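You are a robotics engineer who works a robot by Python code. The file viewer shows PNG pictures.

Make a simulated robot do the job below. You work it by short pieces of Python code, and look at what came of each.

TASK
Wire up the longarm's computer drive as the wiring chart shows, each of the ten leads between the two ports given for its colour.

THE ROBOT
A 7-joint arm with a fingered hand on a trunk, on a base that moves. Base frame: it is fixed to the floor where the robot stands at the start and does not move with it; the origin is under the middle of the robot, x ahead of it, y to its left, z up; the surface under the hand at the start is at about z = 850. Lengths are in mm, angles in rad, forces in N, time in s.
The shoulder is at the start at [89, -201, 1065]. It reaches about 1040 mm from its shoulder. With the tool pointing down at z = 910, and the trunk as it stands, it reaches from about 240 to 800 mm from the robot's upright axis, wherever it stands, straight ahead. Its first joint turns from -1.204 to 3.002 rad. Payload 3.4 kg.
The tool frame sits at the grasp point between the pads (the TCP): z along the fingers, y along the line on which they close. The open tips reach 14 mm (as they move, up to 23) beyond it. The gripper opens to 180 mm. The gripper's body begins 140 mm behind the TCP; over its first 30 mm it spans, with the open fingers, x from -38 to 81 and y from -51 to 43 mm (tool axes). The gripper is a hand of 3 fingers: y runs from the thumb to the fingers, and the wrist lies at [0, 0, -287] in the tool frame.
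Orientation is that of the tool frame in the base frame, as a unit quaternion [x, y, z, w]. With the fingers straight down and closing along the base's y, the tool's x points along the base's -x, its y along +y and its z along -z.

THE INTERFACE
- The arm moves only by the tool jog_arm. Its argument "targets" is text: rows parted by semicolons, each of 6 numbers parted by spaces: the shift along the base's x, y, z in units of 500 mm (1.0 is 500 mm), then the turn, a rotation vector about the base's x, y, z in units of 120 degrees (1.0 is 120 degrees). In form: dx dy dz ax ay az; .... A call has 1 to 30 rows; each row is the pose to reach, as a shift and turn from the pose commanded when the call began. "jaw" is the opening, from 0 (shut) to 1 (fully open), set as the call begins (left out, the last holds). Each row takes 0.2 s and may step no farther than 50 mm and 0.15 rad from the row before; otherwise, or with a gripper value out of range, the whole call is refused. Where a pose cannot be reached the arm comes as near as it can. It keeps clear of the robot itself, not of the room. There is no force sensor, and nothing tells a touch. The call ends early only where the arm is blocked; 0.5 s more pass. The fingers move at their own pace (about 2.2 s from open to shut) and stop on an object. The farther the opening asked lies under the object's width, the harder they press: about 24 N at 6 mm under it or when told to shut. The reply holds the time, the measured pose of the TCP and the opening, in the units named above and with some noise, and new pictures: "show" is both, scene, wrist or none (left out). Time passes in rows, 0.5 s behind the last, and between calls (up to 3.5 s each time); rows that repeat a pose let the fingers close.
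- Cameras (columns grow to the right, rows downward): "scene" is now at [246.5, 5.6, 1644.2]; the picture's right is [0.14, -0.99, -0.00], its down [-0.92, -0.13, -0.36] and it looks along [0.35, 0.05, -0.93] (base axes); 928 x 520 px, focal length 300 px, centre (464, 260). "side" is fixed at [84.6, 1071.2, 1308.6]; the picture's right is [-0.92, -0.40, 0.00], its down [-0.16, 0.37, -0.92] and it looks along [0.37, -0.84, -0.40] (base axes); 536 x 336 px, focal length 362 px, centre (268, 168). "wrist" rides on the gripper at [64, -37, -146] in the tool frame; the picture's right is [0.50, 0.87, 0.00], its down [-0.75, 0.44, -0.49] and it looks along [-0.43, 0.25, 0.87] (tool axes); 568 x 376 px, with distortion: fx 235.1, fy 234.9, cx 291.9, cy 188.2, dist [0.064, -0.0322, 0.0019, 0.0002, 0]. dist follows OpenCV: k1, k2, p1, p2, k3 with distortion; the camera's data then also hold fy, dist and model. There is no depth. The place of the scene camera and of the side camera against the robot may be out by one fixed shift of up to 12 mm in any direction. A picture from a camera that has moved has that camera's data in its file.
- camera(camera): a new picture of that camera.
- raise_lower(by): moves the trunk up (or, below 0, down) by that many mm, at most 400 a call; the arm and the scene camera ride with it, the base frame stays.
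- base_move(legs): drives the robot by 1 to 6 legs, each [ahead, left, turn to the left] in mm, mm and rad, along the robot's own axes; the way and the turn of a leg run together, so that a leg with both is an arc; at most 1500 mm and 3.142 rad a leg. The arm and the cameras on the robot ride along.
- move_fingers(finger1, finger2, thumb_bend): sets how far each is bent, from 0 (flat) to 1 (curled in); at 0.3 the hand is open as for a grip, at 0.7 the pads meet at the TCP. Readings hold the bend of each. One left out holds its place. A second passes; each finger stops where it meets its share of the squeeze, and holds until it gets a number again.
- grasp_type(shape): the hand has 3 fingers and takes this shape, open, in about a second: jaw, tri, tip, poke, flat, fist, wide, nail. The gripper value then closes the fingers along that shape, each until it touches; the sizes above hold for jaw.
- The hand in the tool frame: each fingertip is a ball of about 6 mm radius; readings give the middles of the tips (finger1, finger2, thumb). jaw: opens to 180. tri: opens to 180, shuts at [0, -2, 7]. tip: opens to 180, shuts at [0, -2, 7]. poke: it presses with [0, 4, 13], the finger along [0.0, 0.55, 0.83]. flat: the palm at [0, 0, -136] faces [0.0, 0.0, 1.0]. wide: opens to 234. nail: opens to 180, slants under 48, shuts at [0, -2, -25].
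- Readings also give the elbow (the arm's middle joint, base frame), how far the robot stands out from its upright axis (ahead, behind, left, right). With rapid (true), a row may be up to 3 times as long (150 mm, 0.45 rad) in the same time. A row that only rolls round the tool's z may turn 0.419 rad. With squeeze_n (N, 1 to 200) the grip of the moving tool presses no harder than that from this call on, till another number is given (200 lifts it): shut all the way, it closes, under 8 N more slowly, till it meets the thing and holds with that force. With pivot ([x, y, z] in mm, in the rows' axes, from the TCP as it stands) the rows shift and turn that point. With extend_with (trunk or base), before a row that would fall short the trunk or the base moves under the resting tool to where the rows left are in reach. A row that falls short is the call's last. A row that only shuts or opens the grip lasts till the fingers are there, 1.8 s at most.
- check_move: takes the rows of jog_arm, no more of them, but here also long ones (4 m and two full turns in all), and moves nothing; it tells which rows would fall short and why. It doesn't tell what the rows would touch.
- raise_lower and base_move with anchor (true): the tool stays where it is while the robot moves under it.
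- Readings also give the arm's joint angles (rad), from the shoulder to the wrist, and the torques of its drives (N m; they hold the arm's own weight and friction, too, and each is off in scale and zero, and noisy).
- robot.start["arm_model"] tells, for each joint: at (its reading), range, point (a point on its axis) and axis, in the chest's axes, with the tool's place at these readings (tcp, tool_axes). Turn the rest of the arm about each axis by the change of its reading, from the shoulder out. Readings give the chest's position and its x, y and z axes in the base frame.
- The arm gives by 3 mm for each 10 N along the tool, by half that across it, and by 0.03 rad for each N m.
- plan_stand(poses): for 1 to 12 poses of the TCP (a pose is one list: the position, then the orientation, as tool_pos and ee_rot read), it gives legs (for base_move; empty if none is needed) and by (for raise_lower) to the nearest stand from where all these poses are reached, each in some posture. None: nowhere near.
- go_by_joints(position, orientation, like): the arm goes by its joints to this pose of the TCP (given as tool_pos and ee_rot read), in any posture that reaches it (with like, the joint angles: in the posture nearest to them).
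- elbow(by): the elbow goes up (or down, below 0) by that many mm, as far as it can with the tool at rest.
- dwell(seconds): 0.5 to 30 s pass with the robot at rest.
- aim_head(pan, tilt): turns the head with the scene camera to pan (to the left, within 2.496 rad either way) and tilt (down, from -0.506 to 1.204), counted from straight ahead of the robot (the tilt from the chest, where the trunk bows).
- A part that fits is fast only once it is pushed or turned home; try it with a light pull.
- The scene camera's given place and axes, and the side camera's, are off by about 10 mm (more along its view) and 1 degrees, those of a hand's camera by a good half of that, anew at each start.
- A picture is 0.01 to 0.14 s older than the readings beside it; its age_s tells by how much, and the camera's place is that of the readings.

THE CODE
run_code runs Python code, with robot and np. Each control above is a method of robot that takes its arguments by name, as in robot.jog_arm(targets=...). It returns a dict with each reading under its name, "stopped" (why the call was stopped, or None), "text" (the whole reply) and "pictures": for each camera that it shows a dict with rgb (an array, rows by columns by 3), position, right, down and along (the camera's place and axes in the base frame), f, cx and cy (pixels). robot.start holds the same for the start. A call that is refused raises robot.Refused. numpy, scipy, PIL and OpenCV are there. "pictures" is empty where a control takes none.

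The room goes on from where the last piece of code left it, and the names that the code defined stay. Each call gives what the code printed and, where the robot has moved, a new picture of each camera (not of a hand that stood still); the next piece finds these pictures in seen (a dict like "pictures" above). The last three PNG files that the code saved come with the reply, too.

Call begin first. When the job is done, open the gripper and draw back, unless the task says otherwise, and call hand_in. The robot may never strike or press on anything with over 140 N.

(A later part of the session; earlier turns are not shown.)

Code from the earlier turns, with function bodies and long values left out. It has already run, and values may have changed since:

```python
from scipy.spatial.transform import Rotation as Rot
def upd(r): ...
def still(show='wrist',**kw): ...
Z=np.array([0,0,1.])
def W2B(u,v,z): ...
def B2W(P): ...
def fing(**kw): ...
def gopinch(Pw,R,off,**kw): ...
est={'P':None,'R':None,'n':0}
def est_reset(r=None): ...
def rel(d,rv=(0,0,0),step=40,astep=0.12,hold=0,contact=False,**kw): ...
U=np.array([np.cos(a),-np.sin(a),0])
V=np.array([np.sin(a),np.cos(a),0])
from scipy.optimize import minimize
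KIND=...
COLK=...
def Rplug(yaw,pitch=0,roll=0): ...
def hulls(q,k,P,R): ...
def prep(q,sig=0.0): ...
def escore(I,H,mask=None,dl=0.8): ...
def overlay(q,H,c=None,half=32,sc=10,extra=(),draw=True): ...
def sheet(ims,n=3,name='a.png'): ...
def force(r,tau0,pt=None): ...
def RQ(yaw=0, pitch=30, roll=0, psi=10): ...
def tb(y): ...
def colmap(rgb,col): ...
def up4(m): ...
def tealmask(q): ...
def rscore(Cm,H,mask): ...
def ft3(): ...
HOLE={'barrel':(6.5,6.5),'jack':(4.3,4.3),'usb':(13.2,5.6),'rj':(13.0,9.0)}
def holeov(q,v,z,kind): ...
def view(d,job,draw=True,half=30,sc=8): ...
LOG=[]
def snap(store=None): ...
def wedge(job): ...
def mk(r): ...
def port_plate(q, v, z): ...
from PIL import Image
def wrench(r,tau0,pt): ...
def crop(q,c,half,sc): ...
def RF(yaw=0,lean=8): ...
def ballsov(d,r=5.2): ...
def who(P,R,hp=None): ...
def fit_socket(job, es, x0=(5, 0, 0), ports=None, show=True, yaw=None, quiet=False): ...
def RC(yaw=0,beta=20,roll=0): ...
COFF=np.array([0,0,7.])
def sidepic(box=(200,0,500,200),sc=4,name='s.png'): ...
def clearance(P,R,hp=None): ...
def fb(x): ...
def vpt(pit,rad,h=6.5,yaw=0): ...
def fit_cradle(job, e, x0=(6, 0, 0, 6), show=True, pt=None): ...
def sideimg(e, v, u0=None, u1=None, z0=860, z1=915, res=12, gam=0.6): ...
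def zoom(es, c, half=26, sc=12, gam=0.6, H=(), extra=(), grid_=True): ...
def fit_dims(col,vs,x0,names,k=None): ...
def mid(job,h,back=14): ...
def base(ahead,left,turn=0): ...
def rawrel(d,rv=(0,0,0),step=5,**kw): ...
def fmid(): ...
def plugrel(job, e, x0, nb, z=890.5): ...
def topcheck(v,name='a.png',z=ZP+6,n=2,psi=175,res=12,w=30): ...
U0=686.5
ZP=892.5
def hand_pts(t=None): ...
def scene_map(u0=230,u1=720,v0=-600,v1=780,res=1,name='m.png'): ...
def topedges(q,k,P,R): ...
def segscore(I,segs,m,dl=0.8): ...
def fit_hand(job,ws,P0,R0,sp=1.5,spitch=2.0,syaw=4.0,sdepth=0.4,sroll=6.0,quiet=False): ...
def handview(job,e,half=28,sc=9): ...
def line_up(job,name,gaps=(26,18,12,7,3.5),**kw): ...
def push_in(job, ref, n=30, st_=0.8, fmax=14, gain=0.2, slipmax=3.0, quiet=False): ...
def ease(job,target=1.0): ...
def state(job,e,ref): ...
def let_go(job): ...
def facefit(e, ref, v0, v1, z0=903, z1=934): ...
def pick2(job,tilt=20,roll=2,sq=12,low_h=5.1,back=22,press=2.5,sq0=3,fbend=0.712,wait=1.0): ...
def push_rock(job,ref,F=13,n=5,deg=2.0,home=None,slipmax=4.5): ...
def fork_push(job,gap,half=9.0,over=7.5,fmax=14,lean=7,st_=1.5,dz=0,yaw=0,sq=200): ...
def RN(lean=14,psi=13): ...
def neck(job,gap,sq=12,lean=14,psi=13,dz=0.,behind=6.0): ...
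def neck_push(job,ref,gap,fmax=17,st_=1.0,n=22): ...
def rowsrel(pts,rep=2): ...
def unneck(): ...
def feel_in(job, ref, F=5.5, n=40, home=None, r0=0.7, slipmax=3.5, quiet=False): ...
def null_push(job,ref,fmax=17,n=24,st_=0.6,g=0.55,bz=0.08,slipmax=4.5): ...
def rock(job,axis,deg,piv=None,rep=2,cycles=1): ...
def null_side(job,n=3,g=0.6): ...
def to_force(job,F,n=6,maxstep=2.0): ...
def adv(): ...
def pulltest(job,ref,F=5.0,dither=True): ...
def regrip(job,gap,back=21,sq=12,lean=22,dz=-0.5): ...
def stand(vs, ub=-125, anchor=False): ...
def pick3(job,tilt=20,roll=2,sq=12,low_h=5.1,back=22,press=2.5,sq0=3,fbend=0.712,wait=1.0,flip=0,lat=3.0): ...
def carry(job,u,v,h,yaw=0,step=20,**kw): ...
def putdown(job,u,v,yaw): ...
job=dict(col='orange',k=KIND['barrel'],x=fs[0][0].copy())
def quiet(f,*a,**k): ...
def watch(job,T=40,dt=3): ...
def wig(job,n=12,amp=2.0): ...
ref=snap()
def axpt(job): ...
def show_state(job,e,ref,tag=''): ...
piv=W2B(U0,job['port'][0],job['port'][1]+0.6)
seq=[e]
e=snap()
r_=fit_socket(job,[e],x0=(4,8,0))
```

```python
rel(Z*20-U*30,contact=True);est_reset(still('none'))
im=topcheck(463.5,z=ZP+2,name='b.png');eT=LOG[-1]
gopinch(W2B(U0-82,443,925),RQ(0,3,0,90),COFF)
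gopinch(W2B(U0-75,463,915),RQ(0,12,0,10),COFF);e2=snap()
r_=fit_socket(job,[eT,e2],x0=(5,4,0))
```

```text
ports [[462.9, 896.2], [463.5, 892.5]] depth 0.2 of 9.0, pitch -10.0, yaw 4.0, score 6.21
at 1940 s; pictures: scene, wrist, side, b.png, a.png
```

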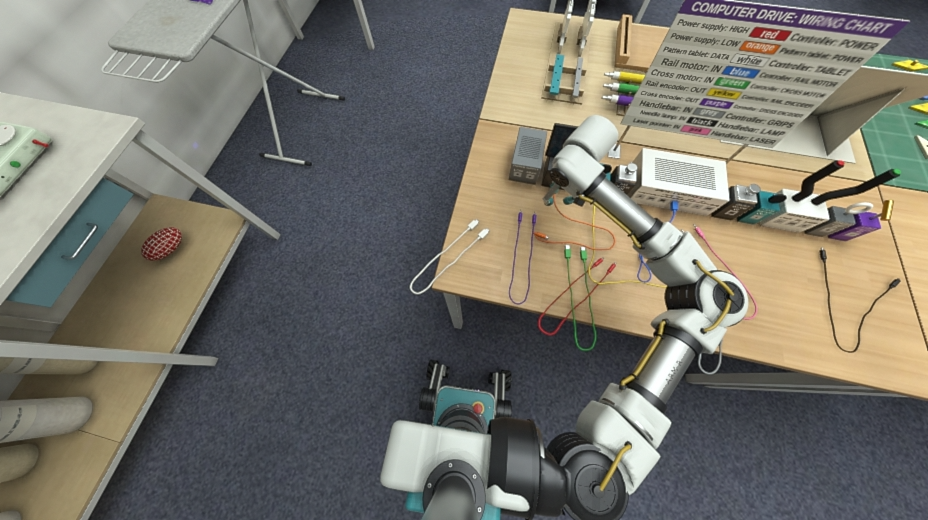

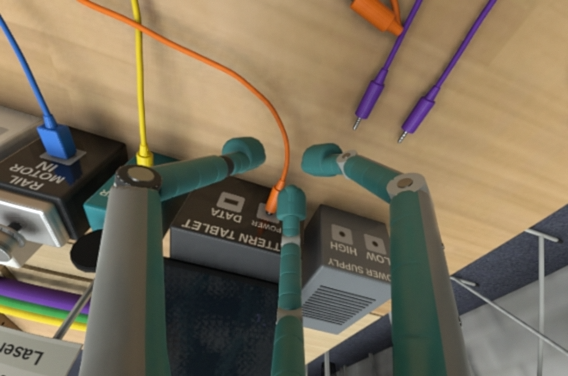

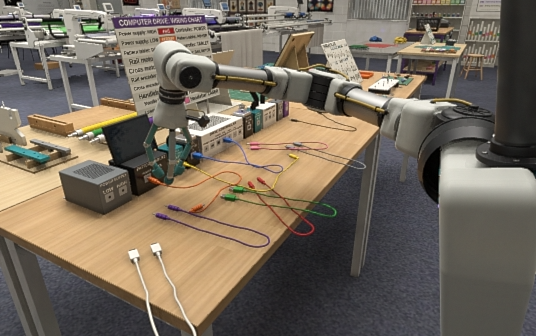

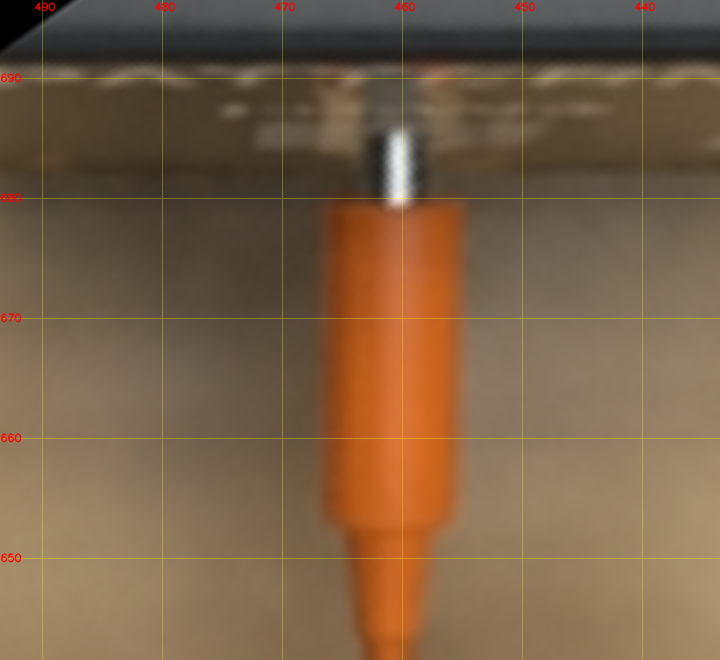

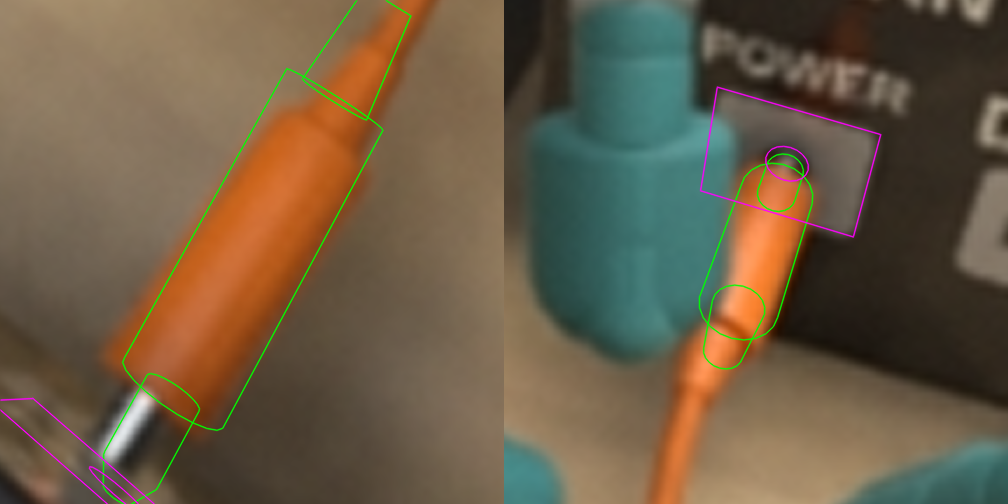

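```python
def fit_droop(job,e,gap,show=True,port=None):
    k=job['k'];q=e['q'];p=port_plate(q,*job['port']) if port is None else port
    m=tealmask(q);C=up4(colmap(q['rgb'],job['col']));I=prep(q)
    def PR(x):
        R=Rplug(x[1]*2,x[0]*2);return W2B(U0,*p)+R.apply([-gap,0,0]),R
    def HH(x):
        H=hulls(q,k,*PR(x));H[1]=H[0].mean(0)+(H[1]-H[1].mean(0))*0.2;return H
    f=lambda x:-(escore(I,HH(x),m,0.7)+1.5*rscore(C,HH(x),m))
    x=min([np.array([a/2,b/2]) for a in range(-6,19,3) for b in(-4,0,4)],key=f)
    x=minimize(f,x,method='Nelder-Mead',options=dict(initial_simplex=x+np.array([[0,0],[.7,0],[0,.7]]),xatol=.03,fatol=1e-4)).x
    print('port',np.round(p,1),'pitch %.1f yaw %.1f score %.2f'%(x[0]*2,x[1]*2,-f(x)))
    im=overlay(q,hulls(q,k,*PR(x)),half=36,sc=7,extra=holeov(q,*p,COLK[job['col']]))
    return x*2,p,im
ims=[fit_droop(job,e,6.3)[2] for e in(LOG[-4],e2)]
gopinch(W2B(U0-75,478,905),RQ(0,25,-25,-10),COFF);e3=snap();ims.append(fit_droop(job,e3,6.3)[2])
sheet(ims,3)
```

```text
port [464.6 893.1] pitch 2.6 yaw 1.1 score 7.11
port [463.5 892.5] pitch -1.2 yaw 2.3 score 7.26
port [464.4 891. ] pitch 4.2 yaw 0.2 score 7.51
at 1942 s; pictures: scene, wrist, side, a.png
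```

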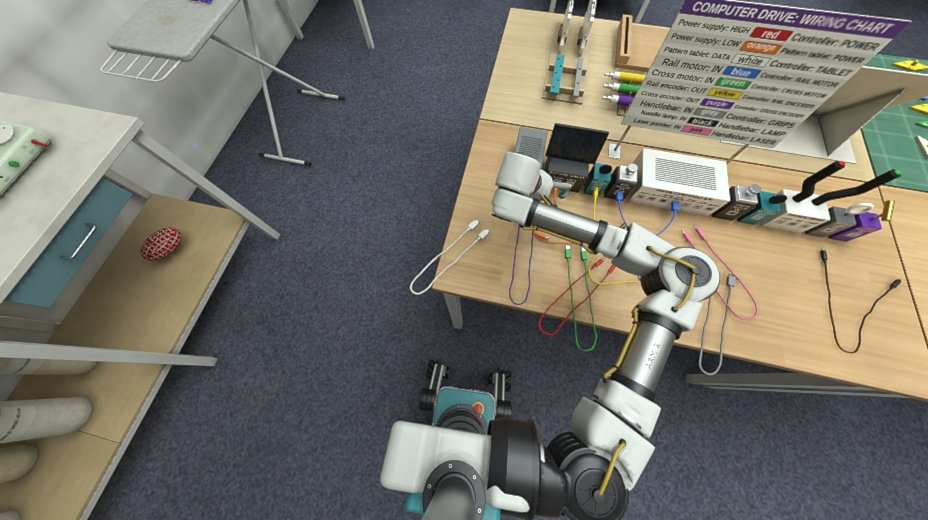

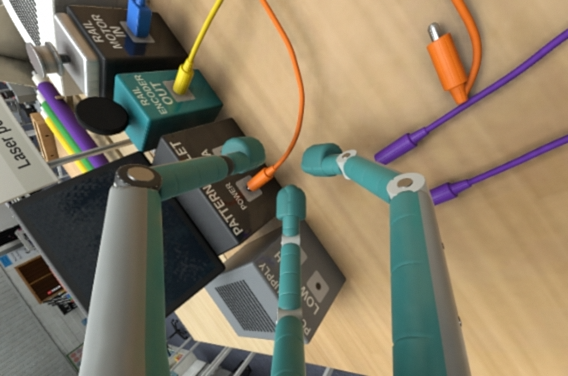

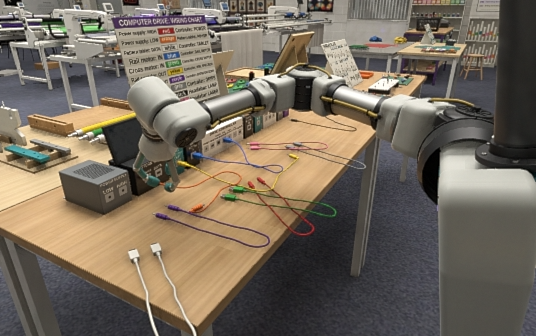

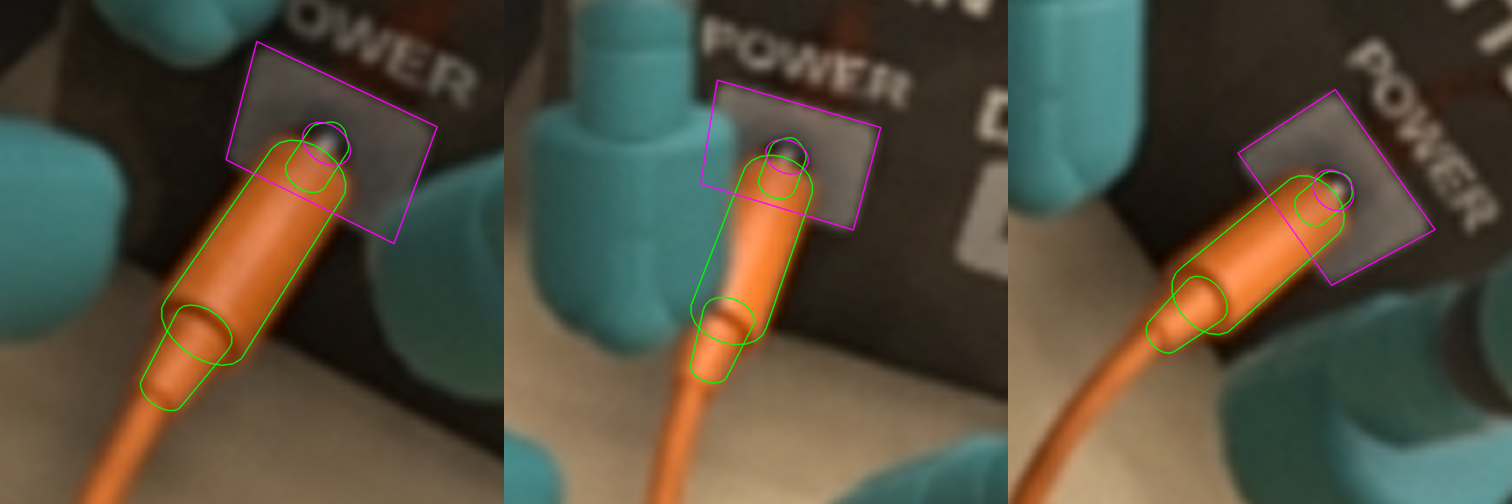

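```python
gopinch(W2B(U0-80,463,925),RQ(0,22,0,0),COFF)
print(job['port'])
g=regrip(job,6.3,back=21,sq=22,lean=22,dz=-1.4);ref=g[-1]
print(np.round(wedge(job),1).tolist())
print('null',null_side(job,3));ref=snap();P0=est['P'].copy();seq=[ref]
for F in(5,9,12):
    to_force(job,F,n=4);print(F,adv(),ft3())
sheet([view(e,job,draw=(i==0)) for i,e in enumerate([seq[0],seq[-2],seq[-1]])],3)
```

```text
(np.float64(463.8531626505156), np.float64(891.3114434977373))
fit [664.82 464.14   2.8 ] 0.65 [[5.8, 4.3, 7.8], [-5.9, 2.9, 7.2], [0.0, -22.5, 7.2]]
fit [663.95 463.64   0.74] 0.85
shut [[2.7, 0.8, 7.5], [-4.0, 1.1, 6.7], [-0.2, -11.8, 3.9]] [1.5 0.4 1.4]
[[-21.9, 9.9, -2.9], [-16.0, 10.1, 0.4], [-20.8, -2.8, 1.5]]
null [ 2.2 -0.5  0.6]
5 F [-5.6  0.2 -0.1] slip 0.2 moved 0.5 [[2.7, 0.8, 7.5], [-4.4, 0.1, 6.9], [0.1, -12.4, 4.1]]
9 F [-7.1 -1.   1. ] slip 6.0 moved 1.4 [[4.5, 3.2, 7.6], [-3.6, 3.3, 8.0], [-0.4, -2.1, 5.0]]
clearance
12 F [-6.8 -0.8  0.8] slip 6.1 moved 1.4 [[4.5, 3.2, 7.6], [-3.6, 3.3, 8.0], [-0.4, -2.1, 5.0]]
at 1961 s; pictures: scene, wrist, side, a.png
```

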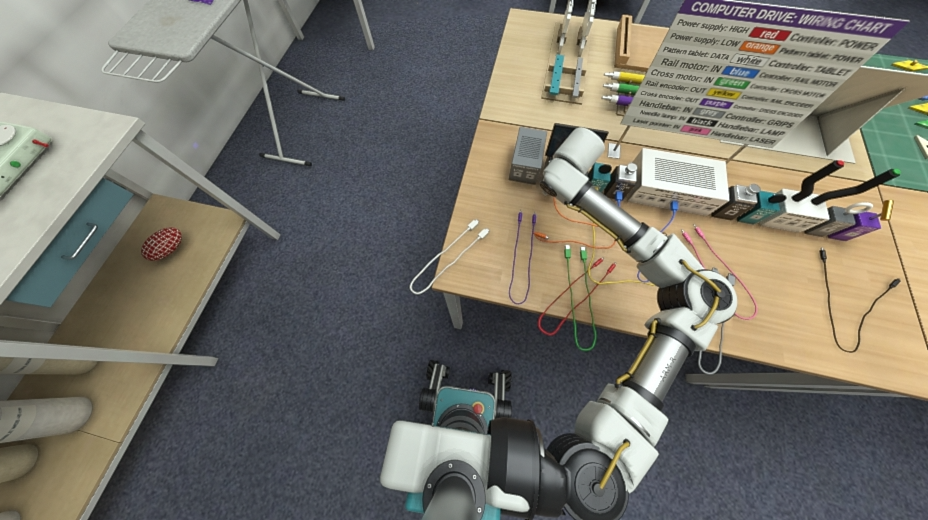

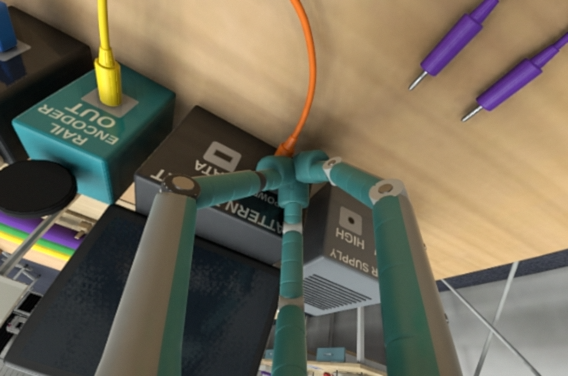

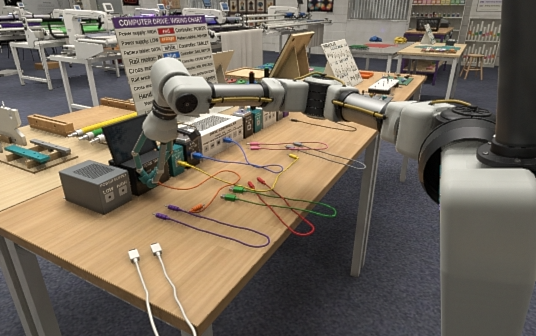

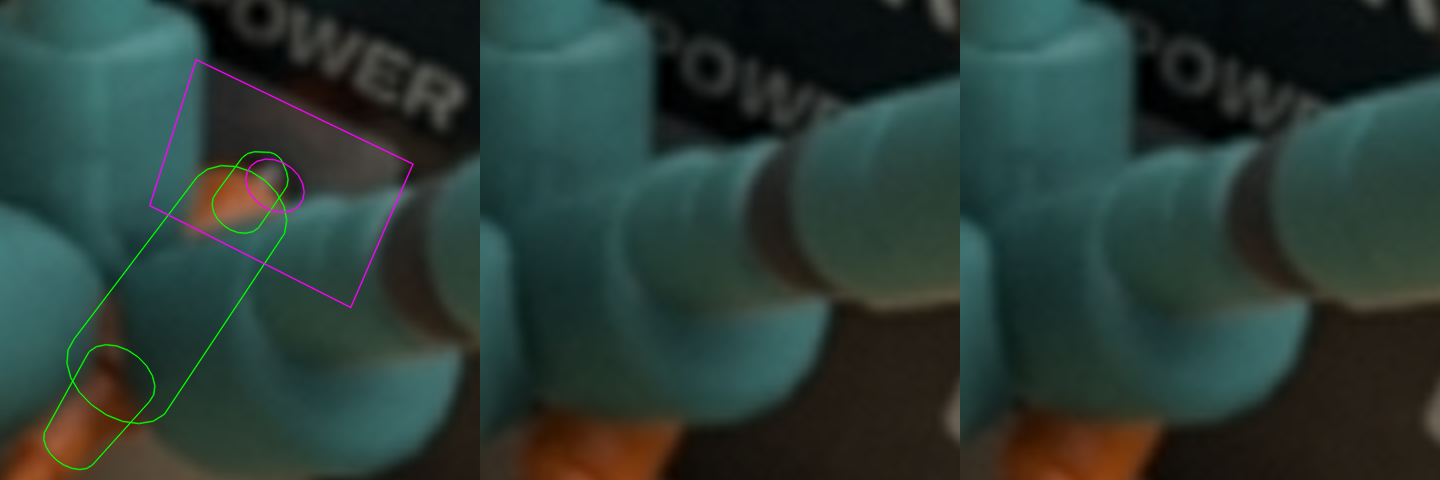

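```python
rawrel(-U*5);still('none',squeeze_n=200);fing(finger1=0.68,finger2=0.68,thumb_bend=0.62);rel(-U*10+Z*20,step=8,contact=True);fing(finger1=0.665,finger2=0.665,thumb_bend=0.6)
e=snap();x_,p_,im=fit_droop(job,e,6.3)
g=regrip(job,6.3,back=21,sq=10,lean=22,dz=-4.0);ref=g[-1];seq=[g[1],ref]
print(np.round(wedge(job),1).tolist())
for sq in(16,22):
    still('none',jaw=0,squeeze_n=sq);upd(robot.dwell(seconds=0.5));e=snap();seq.append(e);print(sq,ft3(),np.round(force(e['r'],job['tau0']),1))
sheet([view(e,job,draw=(i==0)) for i,e in enumerate(seq)],4)
```

```text
port [464.5 892.5] pitch 43.7 yaw 9.0 score 6.68
fit [658.3  459.6    9.65] 0.48 [[6.1, 2.9, 7.5], [-5.6, 3.4, 8.2], [0.0, -22.5, 6.9]]
fit [658.87 458.57   9.23] 0.39
shut [[4.2, 1.7, 7.6], [-4.0, 1.8, 7.8], [0.4, -5.5, 5.7]] [ 0.4 -0.1 -0.4]
[[-16.1, 14.5, -6.1], [-8.5, 13.3, -3.2], [-14.4, 6.9, -2.9]]
16 [[4.2, 1.7, 7.6], [-4.0, 1.8, 7.8], [-0.1, -3.3, 5.9]] [ 0.4 -0.1 -0.3]
22 [[3.6, 3.3, 8.3], [-4.0, 1.8, 7.8], [-0.4, -3.5, 5.3]] [ 0.5 -0.2 -0.4]
at 1978 s; pictures: scene, wrist, side, a.png
```

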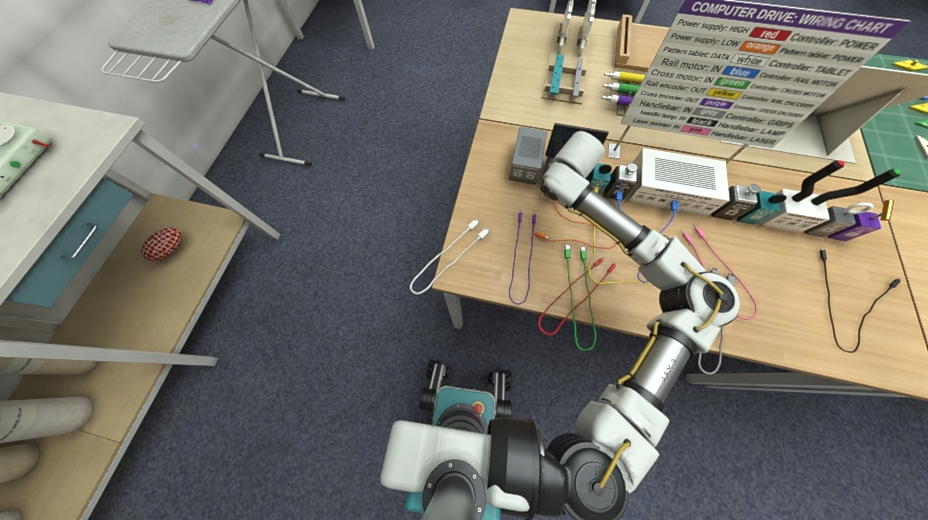

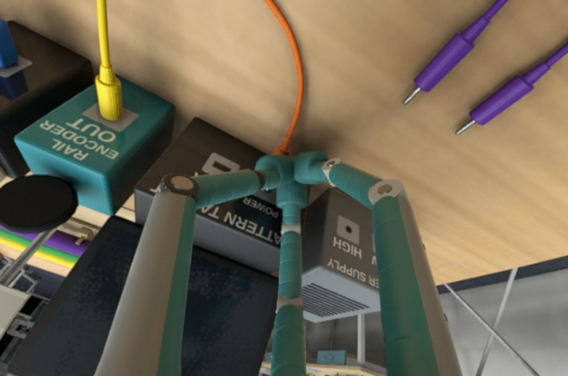

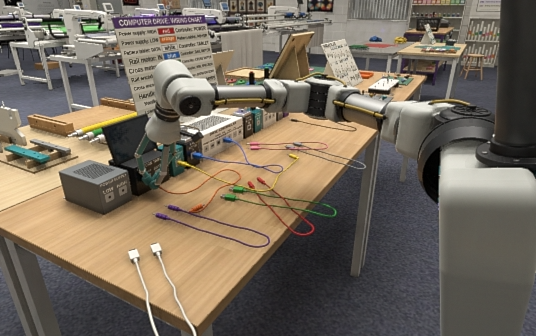

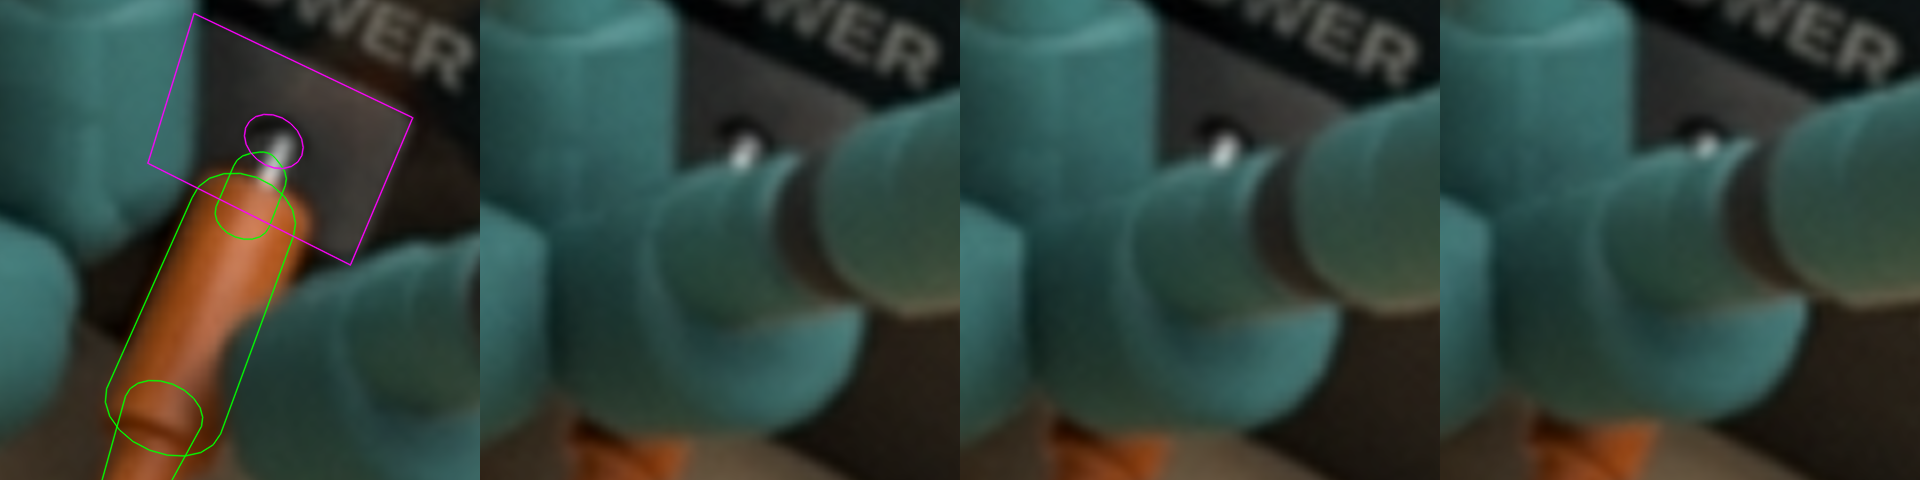

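```python
still('none',squeeze_n=200);fing(finger1=0.68,finger2=0.68,thumb_bend=0.62);rel(-U*10+Z*20,step=8,contact=True);fing(finger1=0.665,finger2=0.665,thumb_bend=0.6)
e1=snap()
gopinch(W2B(U0-62,485,900),RQ(0,20,35,0),COFF);e2=snap()
ims=[]
for e in(e1,e2):
    x_,p_,im=fit_droop(job,e,8.0);ims.append(im)
sheet(ims,2)
Image.fromarray(sideimg(e2,463.5,z0=845,z1=910)).save('b.png')
```

```text
port [464.4 892.3] pitch 36.6 yaw 9.1 score 6.89
port [462.6 892.6] pitch 34.2 yaw 8.4 score 6.95
at 1983 s; pictures: scene, wrist, side, a.png, b.png
```

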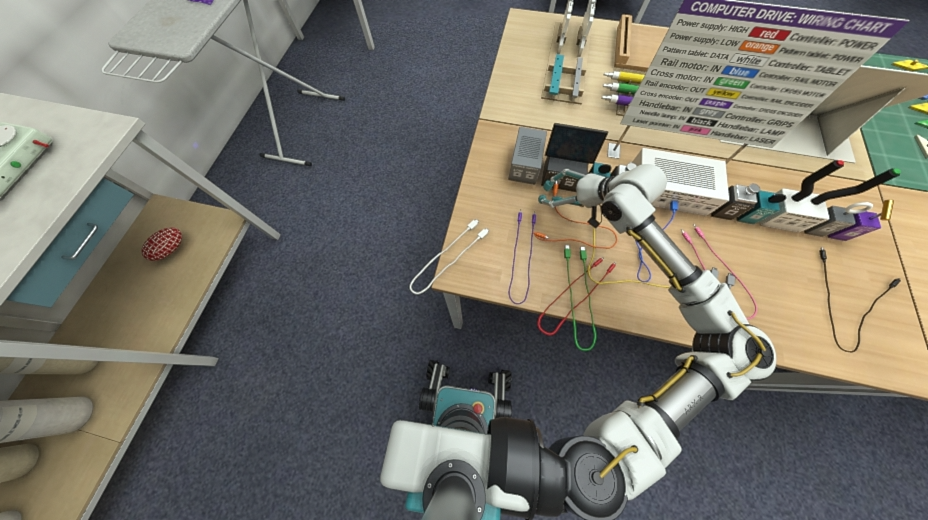

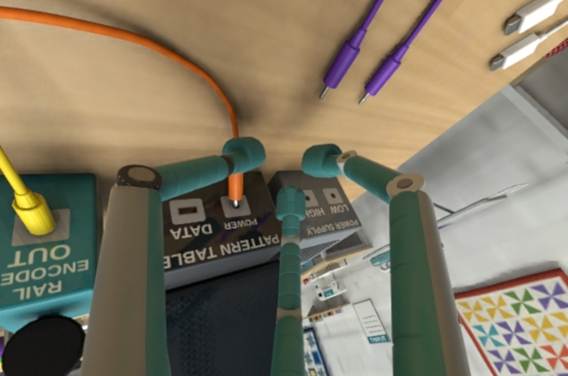

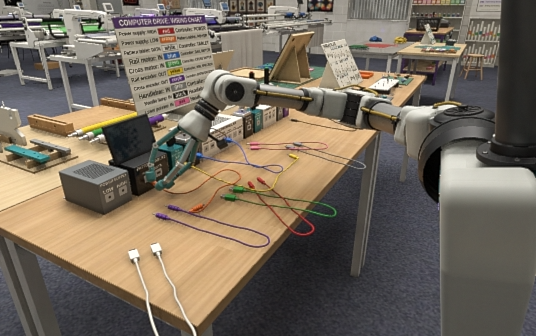

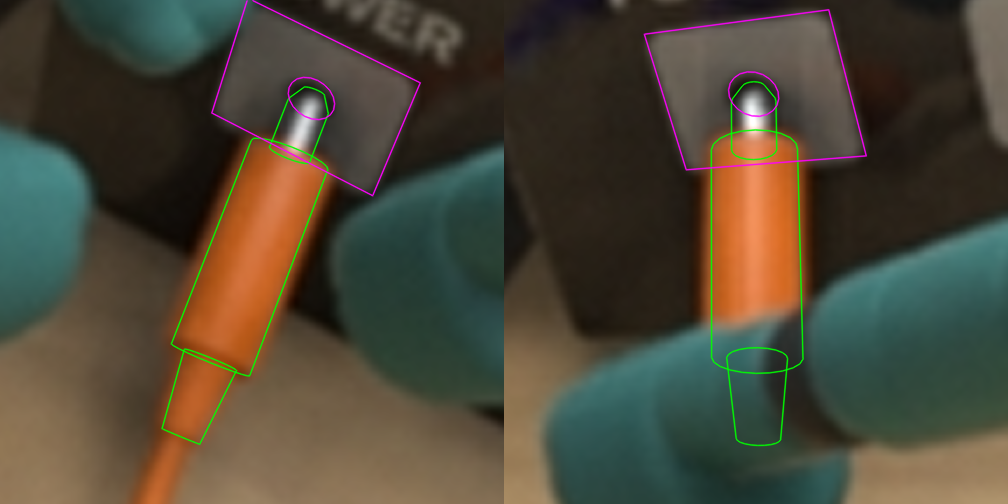

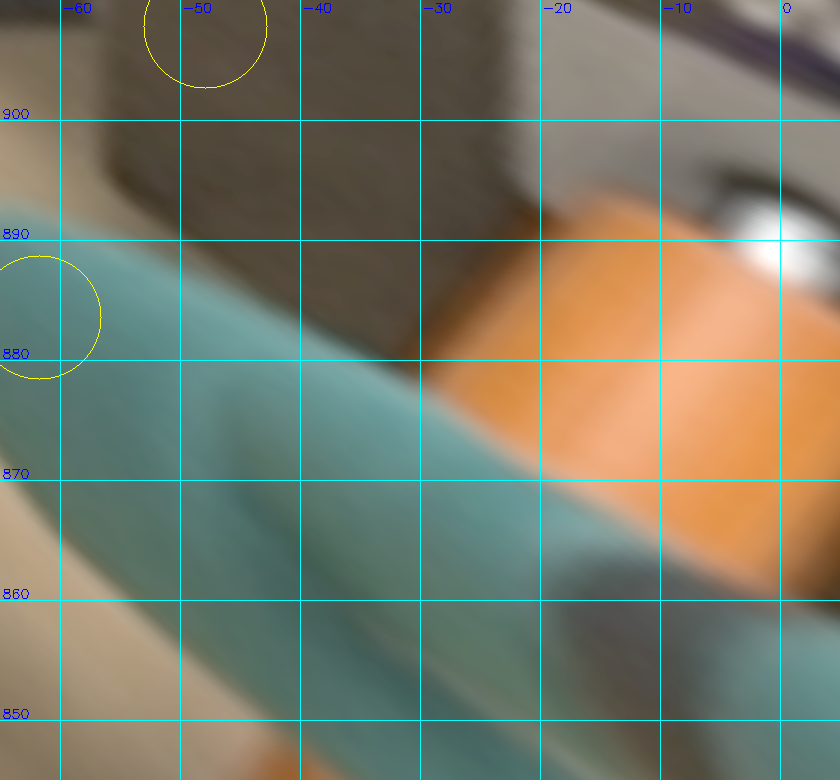

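```python
for kk in('barrel','jack'): KIND[kk].update(w=11.2,h=11.2,L=27.3)
def fit_hang(job,e,x0,port=None):
    # gap, pitch, yaw with the axis through the mouth
    k=job['k'];q=e['q'];p=port_plate(q,*job['port']) if port is None else port
    m=tealmask(q);C=up4(colmap(q['rgb'],job['col']));I=prep(q)
    def PR(x):
        R=Rplug(x[2]*2,x[1]*2);return W2B(U0,*p)+R.apply([-x[0],0,0]),R
    def HH(x):
        H=hulls(q,k,*PR(x));H[1]=H[0].mean(0)+(H[1]-H[1].mean(0))*0.2;return H
    f=lambda x:-(escore(I,HH(x),m,0.7)+1.5*rscore(C,HH(x),m))+0.02*(x[0]-x0[0])**2
    x=min([np.array([x0[0],(x0[1]+a)/2,(x0[2]+b)/2]) for a in(-6,-3,0,3,6) for b in(-4,0,4)],key=f)
    x=minimize(f,x,method='Nelder-Mead',options=dict(initial_simplex=x+np.vstack([np.zeros(3),np.eye(3)*.7]),xatol=.03,fatol=1e-4)).x
    print('port',np.round(p,1),'gap %.1f pitch %.1f yaw %.1f score %.2f'%(x[0],x[1]*2,x[2]*2,-f(x)))
    return x*[1,2,2],p,overlay(q,hulls(q,k,*PR(x)),half=40,sc=6,extra=holeov(q,*p,COLK[job['col']])+ballsov(e))
def neckpose(job,x,p,lean=14,psi=12,behind=5.5,dz=0,up=0,sep=17.):
    # the middle between finger1 and the thumb on the plug's axis, behind the shoulder
    Rp=Rplug(x[2],x[1]);R=Rp*Rplug(0).inv()*RQ(0,lean,0,psi)
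    Pw=W2B(U0,*p)+Rp.apply([-(x[0]+job['k']['L']+behind),0,dz+up])
    return Pw,R
NO2=np.array([2.4,-6.2,7.])
x=np.array([8,35,8.5]);p=np.array([463.8,892.4])
gopinch(W2B(U0-70,463,915),RQ(0,30,0,10),COFF)
Pw,R=neckpose(job,x,p,up=22);print(who(Pw-R.apply(NO2),R))
gopinch(Pw,R,NO2,step=15)
fing(finger1=0.69,finger2=0.665,thumb_bend=tb(-19));e=snap();x,p,im1=fit_hang(job,e,x);print(ft3())
Pw,R=neckpose(job,x,p,up=10);gopinch(Pw,R,NO2,step=6);e=snap();x,p,im2=fit_hang(job,e,x)
Pw,R=neckpose(job,x,p,dz=-1.0);print(who(Pw-R.apply(NO2),R));gopinch(Pw,R,NO2,step=4,contact=True);e=snap();x2,p2,im3=fit_hang(job,e,x,port=p)
job['tau0']=np.array(e['r']['joint torques'])
sheet([im1,im2,im3],3)
```

```text
(22, 28.5, array([-34., 468., 901.]), 22.0)
port [462.9 892.2] gap 8.7 pitch 31.8 yaw 8.4 score 6.93
[[6.9, 4.8, 8.7], [-14.8, 7.0, 7.5], [-0.4, -19.4, 6.9]]
port [463.3 891.6] gap 9.8 pitch 29.3 yaw 9.2 score 6.70
(22, 18.0, array([-23., 469., 883.]), 8.9)
port [463.3 891.6] gap 9.7 pitch 23.9 yaw 11.4 score 6.95
at 1990 s; pictures: scene, wrist, side, a.png
```

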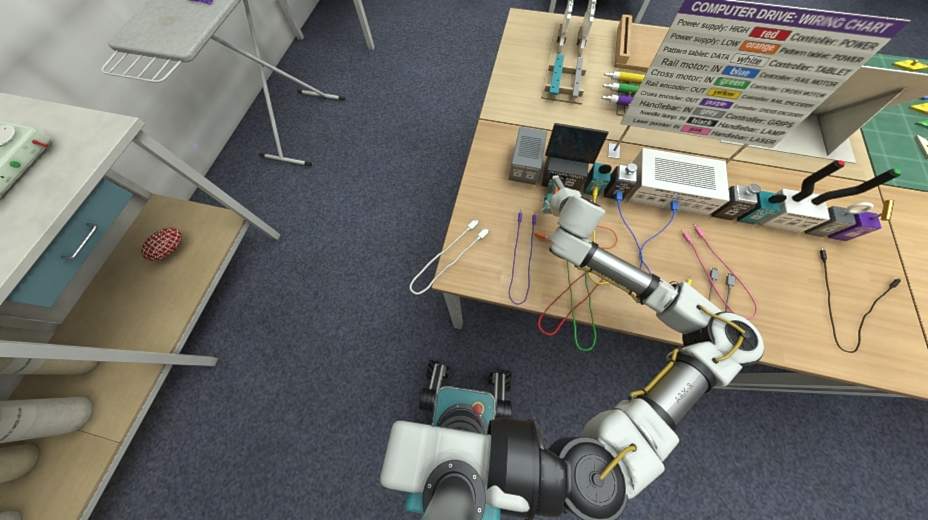

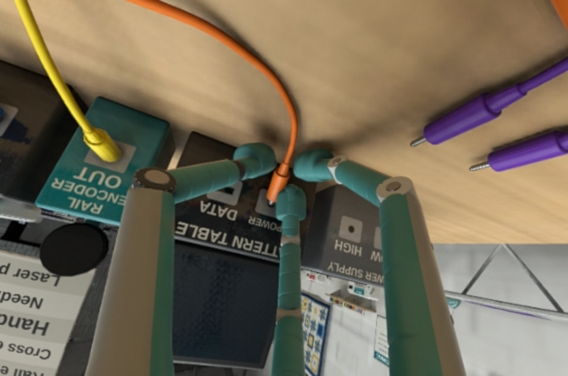

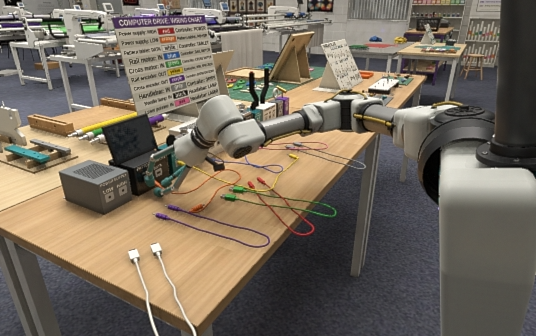

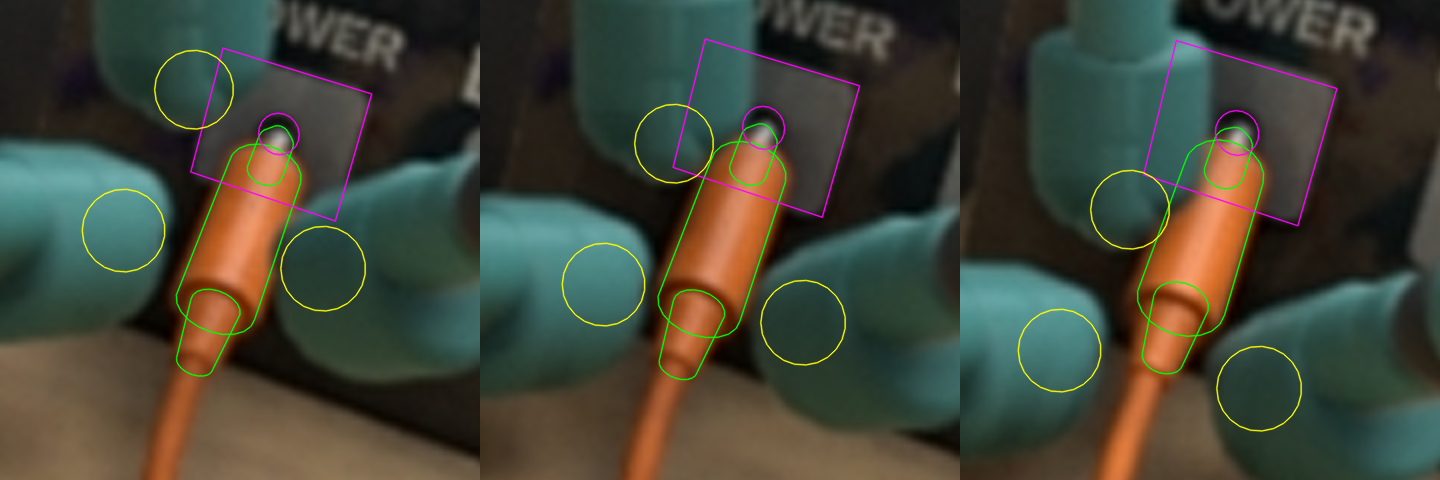

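```python
xa,pa,im0=fit_hang(job,e,np.array([8.,27,10]),port=np.array([463.8,892.2]))
x=np.array([8.3,27.,10.]);p=np.array([463.6,892.0])
Pw,R=neckpose(job,x,p,dz=-0.5,behind=6.0);print(B2W(Pw)-B2W(est['P']+est['R'].apply(NO2)))
gopinch(Pw,R,NO2,step=3,contact=True);e1=snap();job['tau0']=np.array(e1['r']['joint torques']);im1=fit_hang(job,e1,x,port=p)[2]
still('none',squeeze_n=8)
fing(finger1=0.708,thumb_bend=tb(-14.0));e2=snap();print(ft3(),np.round(force(e2['r'],job['tau0']),1));im2=fit_hang(job,e2,x,port=p)[2]
sheet([im0,im1,im2],3)
```

```text
port [463.8 892.2] gap 9.7 pitch 24.5 yaw 12.5 score 6.70
[-0.1  -0.17  2.83]
port [463.6 892. ] gap 8.7 pitch 29.5 yaw 10.1 score 6.85
[[6.6, 4.6, 6.9], [-14.8, 7.0, 7.5], [0.1, -16.2, 7.8]] [-0.1 -0.  -0.1]
port [463.6 892. ] gap 9.2 pitch 25.9 yaw 9.5 score 6.91
at 1993 s; pictures: scene, wrist, side, a.png
```

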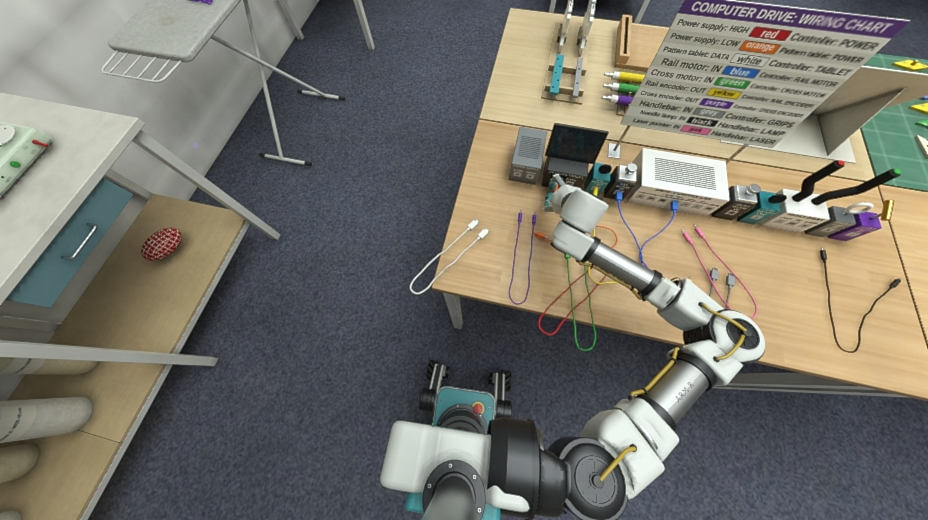

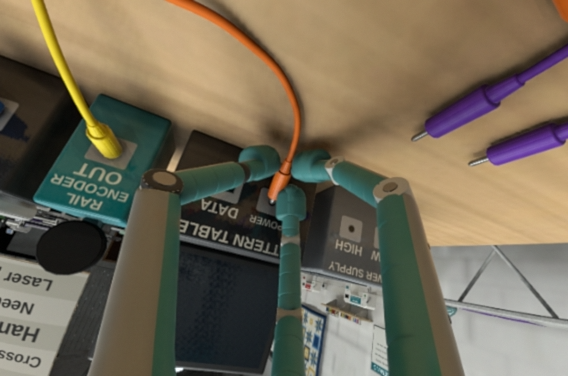

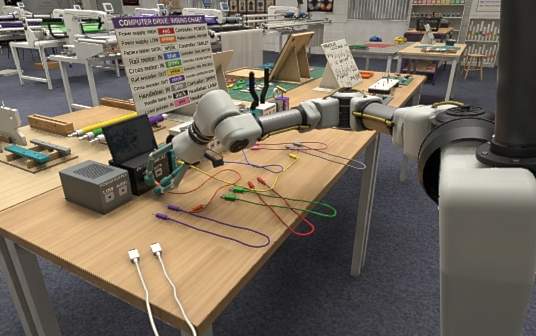

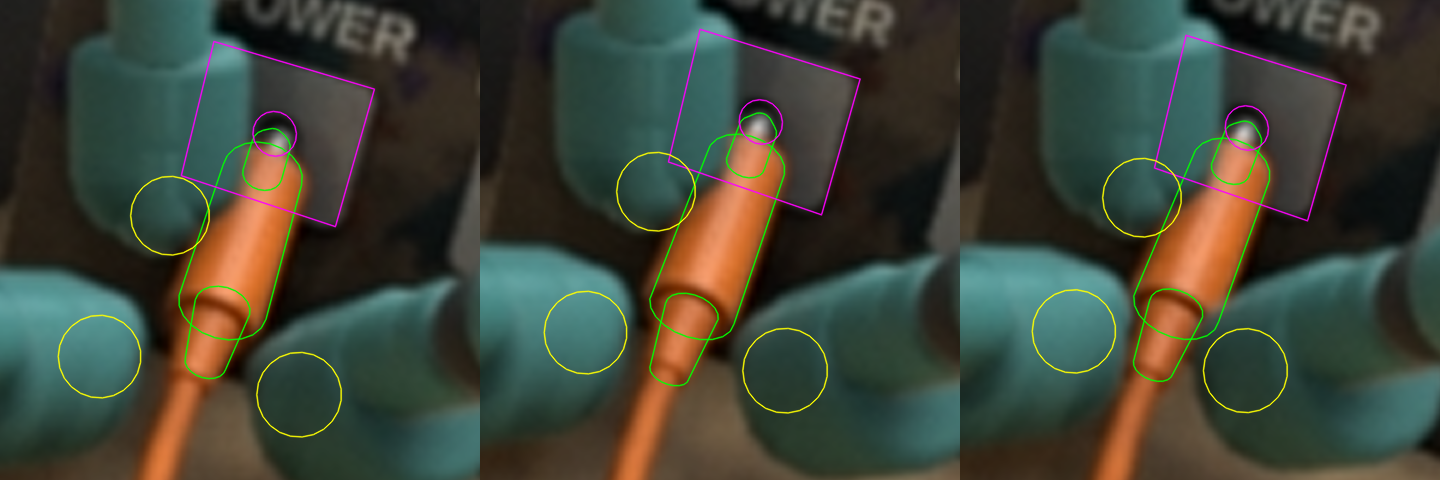

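```python
rawrel(Rplug(10,27).apply([1.5,0,0]))
fing(finger1=0.73,thumb_bend=tb(-9.0));upd(robot.dwell(seconds=0.5));e3=snap();print(ft3(),np.round(force(e3['r'],job['tau0']),1));im3=fit_hang(job,e3,x,port=p)[2]
sheet([im2,im3],2)
```

```text
[[2.1, 3.0, 6.1], [-14.5, 7.6, 7.1], [0.0, -11.2, 8.2]] [-5.2 -0.7 -1.1]
port [463.6 892. ] gap 10.1 pitch 16.7 yaw 7.4 score 6.60
at 1995 s; pictures: scene, wrist, side, a.png
```

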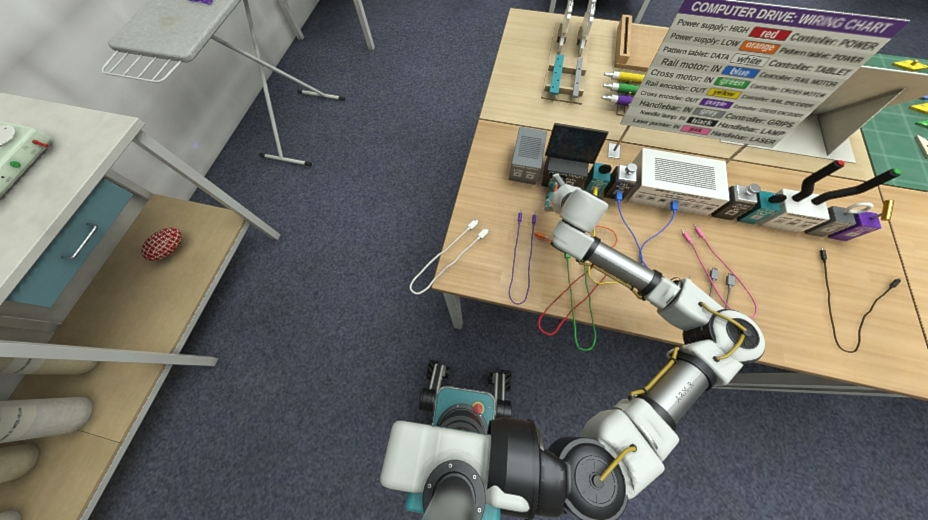

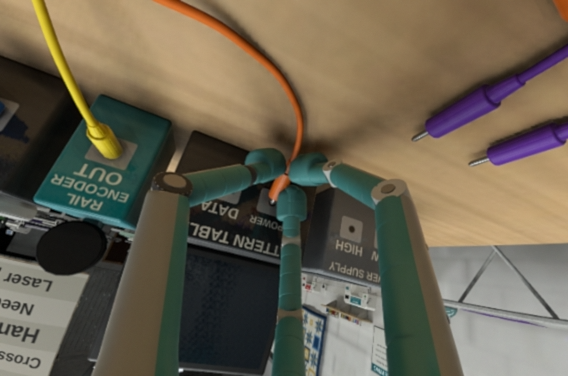

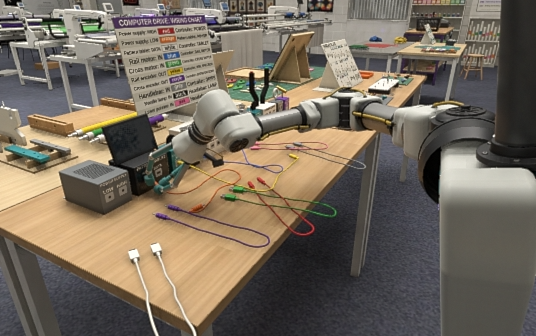

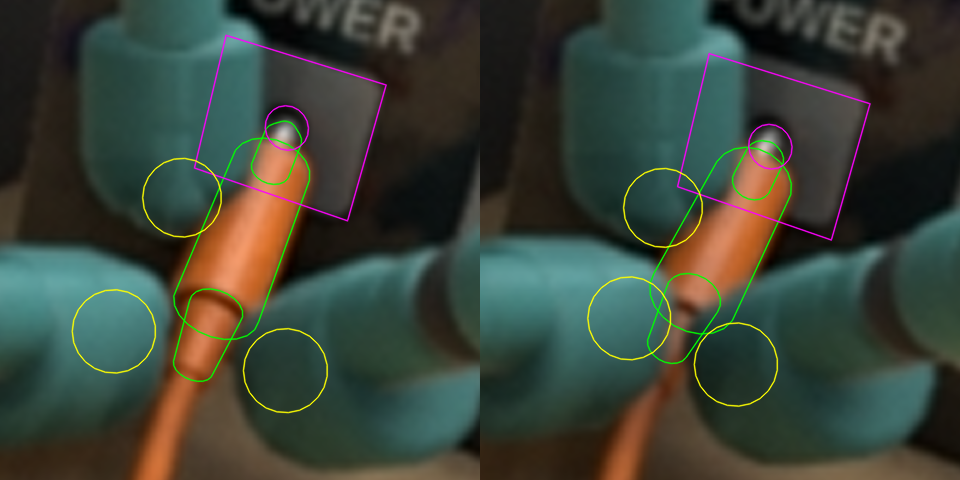

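```python
piv=W2B(U0,463.6,891.8);seq=[e3]
def swing2(piv,rv):
    Rs=Rot.from_rotvec(rv);P1=piv+Rs.apply(est['P']-piv)
    n=int(np.ceil(np.linalg.norm(rv)/0.04));rows=[np.r_[piv+Rot.from_rotvec(rv*s_).apply(est['P']-piv)-est['P'],rv*s_] for s_ in np.arange(1,n+1)/n]
    upd(robot.jog_arm(targets=';'.join(' '.join('%.6f'%a for a in np.r_[r[:3]/500,r[3:]/np.radians(120)]) for r in rows)));est['P']=P1;est['R']=Rs*est['R']
rawrel(-Rplug(10,30).apply([1.0,0,0]))
tot=(Rplug(0,0)*Rplug(10,27).inv()).as_rotvec()
for i in range(3):
    swing2(piv,tot/3);e=snap();seq.append(e);print(ft3(),B2W(est['P']+est['R'].apply(NO2))-[U0,463.6,892.3],np.round(force(e['r'],job['tau0']),1))
sheet([overlay(e['q'],[],c=(283,175),half=40,sc=6,extra=holeov(e['q'],463.6,892,'barrel')) for e in seq],4)
```

```text
[[2.2, 3.5, 6.6], [-12.7, 6.5, 7.2], [-0.4, -10.7, 6.9]] [-38.63  -4.4  -13.53] [-0.3  0.  -1.2]
[[2.2, 3.5, 6.6], [-12.7, 6.5, 7.2], [-0.6, -10.3, 6.4]] [-40.38  -2.28  -7.28] [ 0.3  0.1 -1.3]
[[1.0, 2.6, 6.4], [-13.3, 7.5, 6.3], [-0.3, -9.4, 6.8]] [-41.01   0.    -0.87] [-2.  -0.6 -3. ]
at 2001 s; pictures: scene, wrist, side, a.png
```

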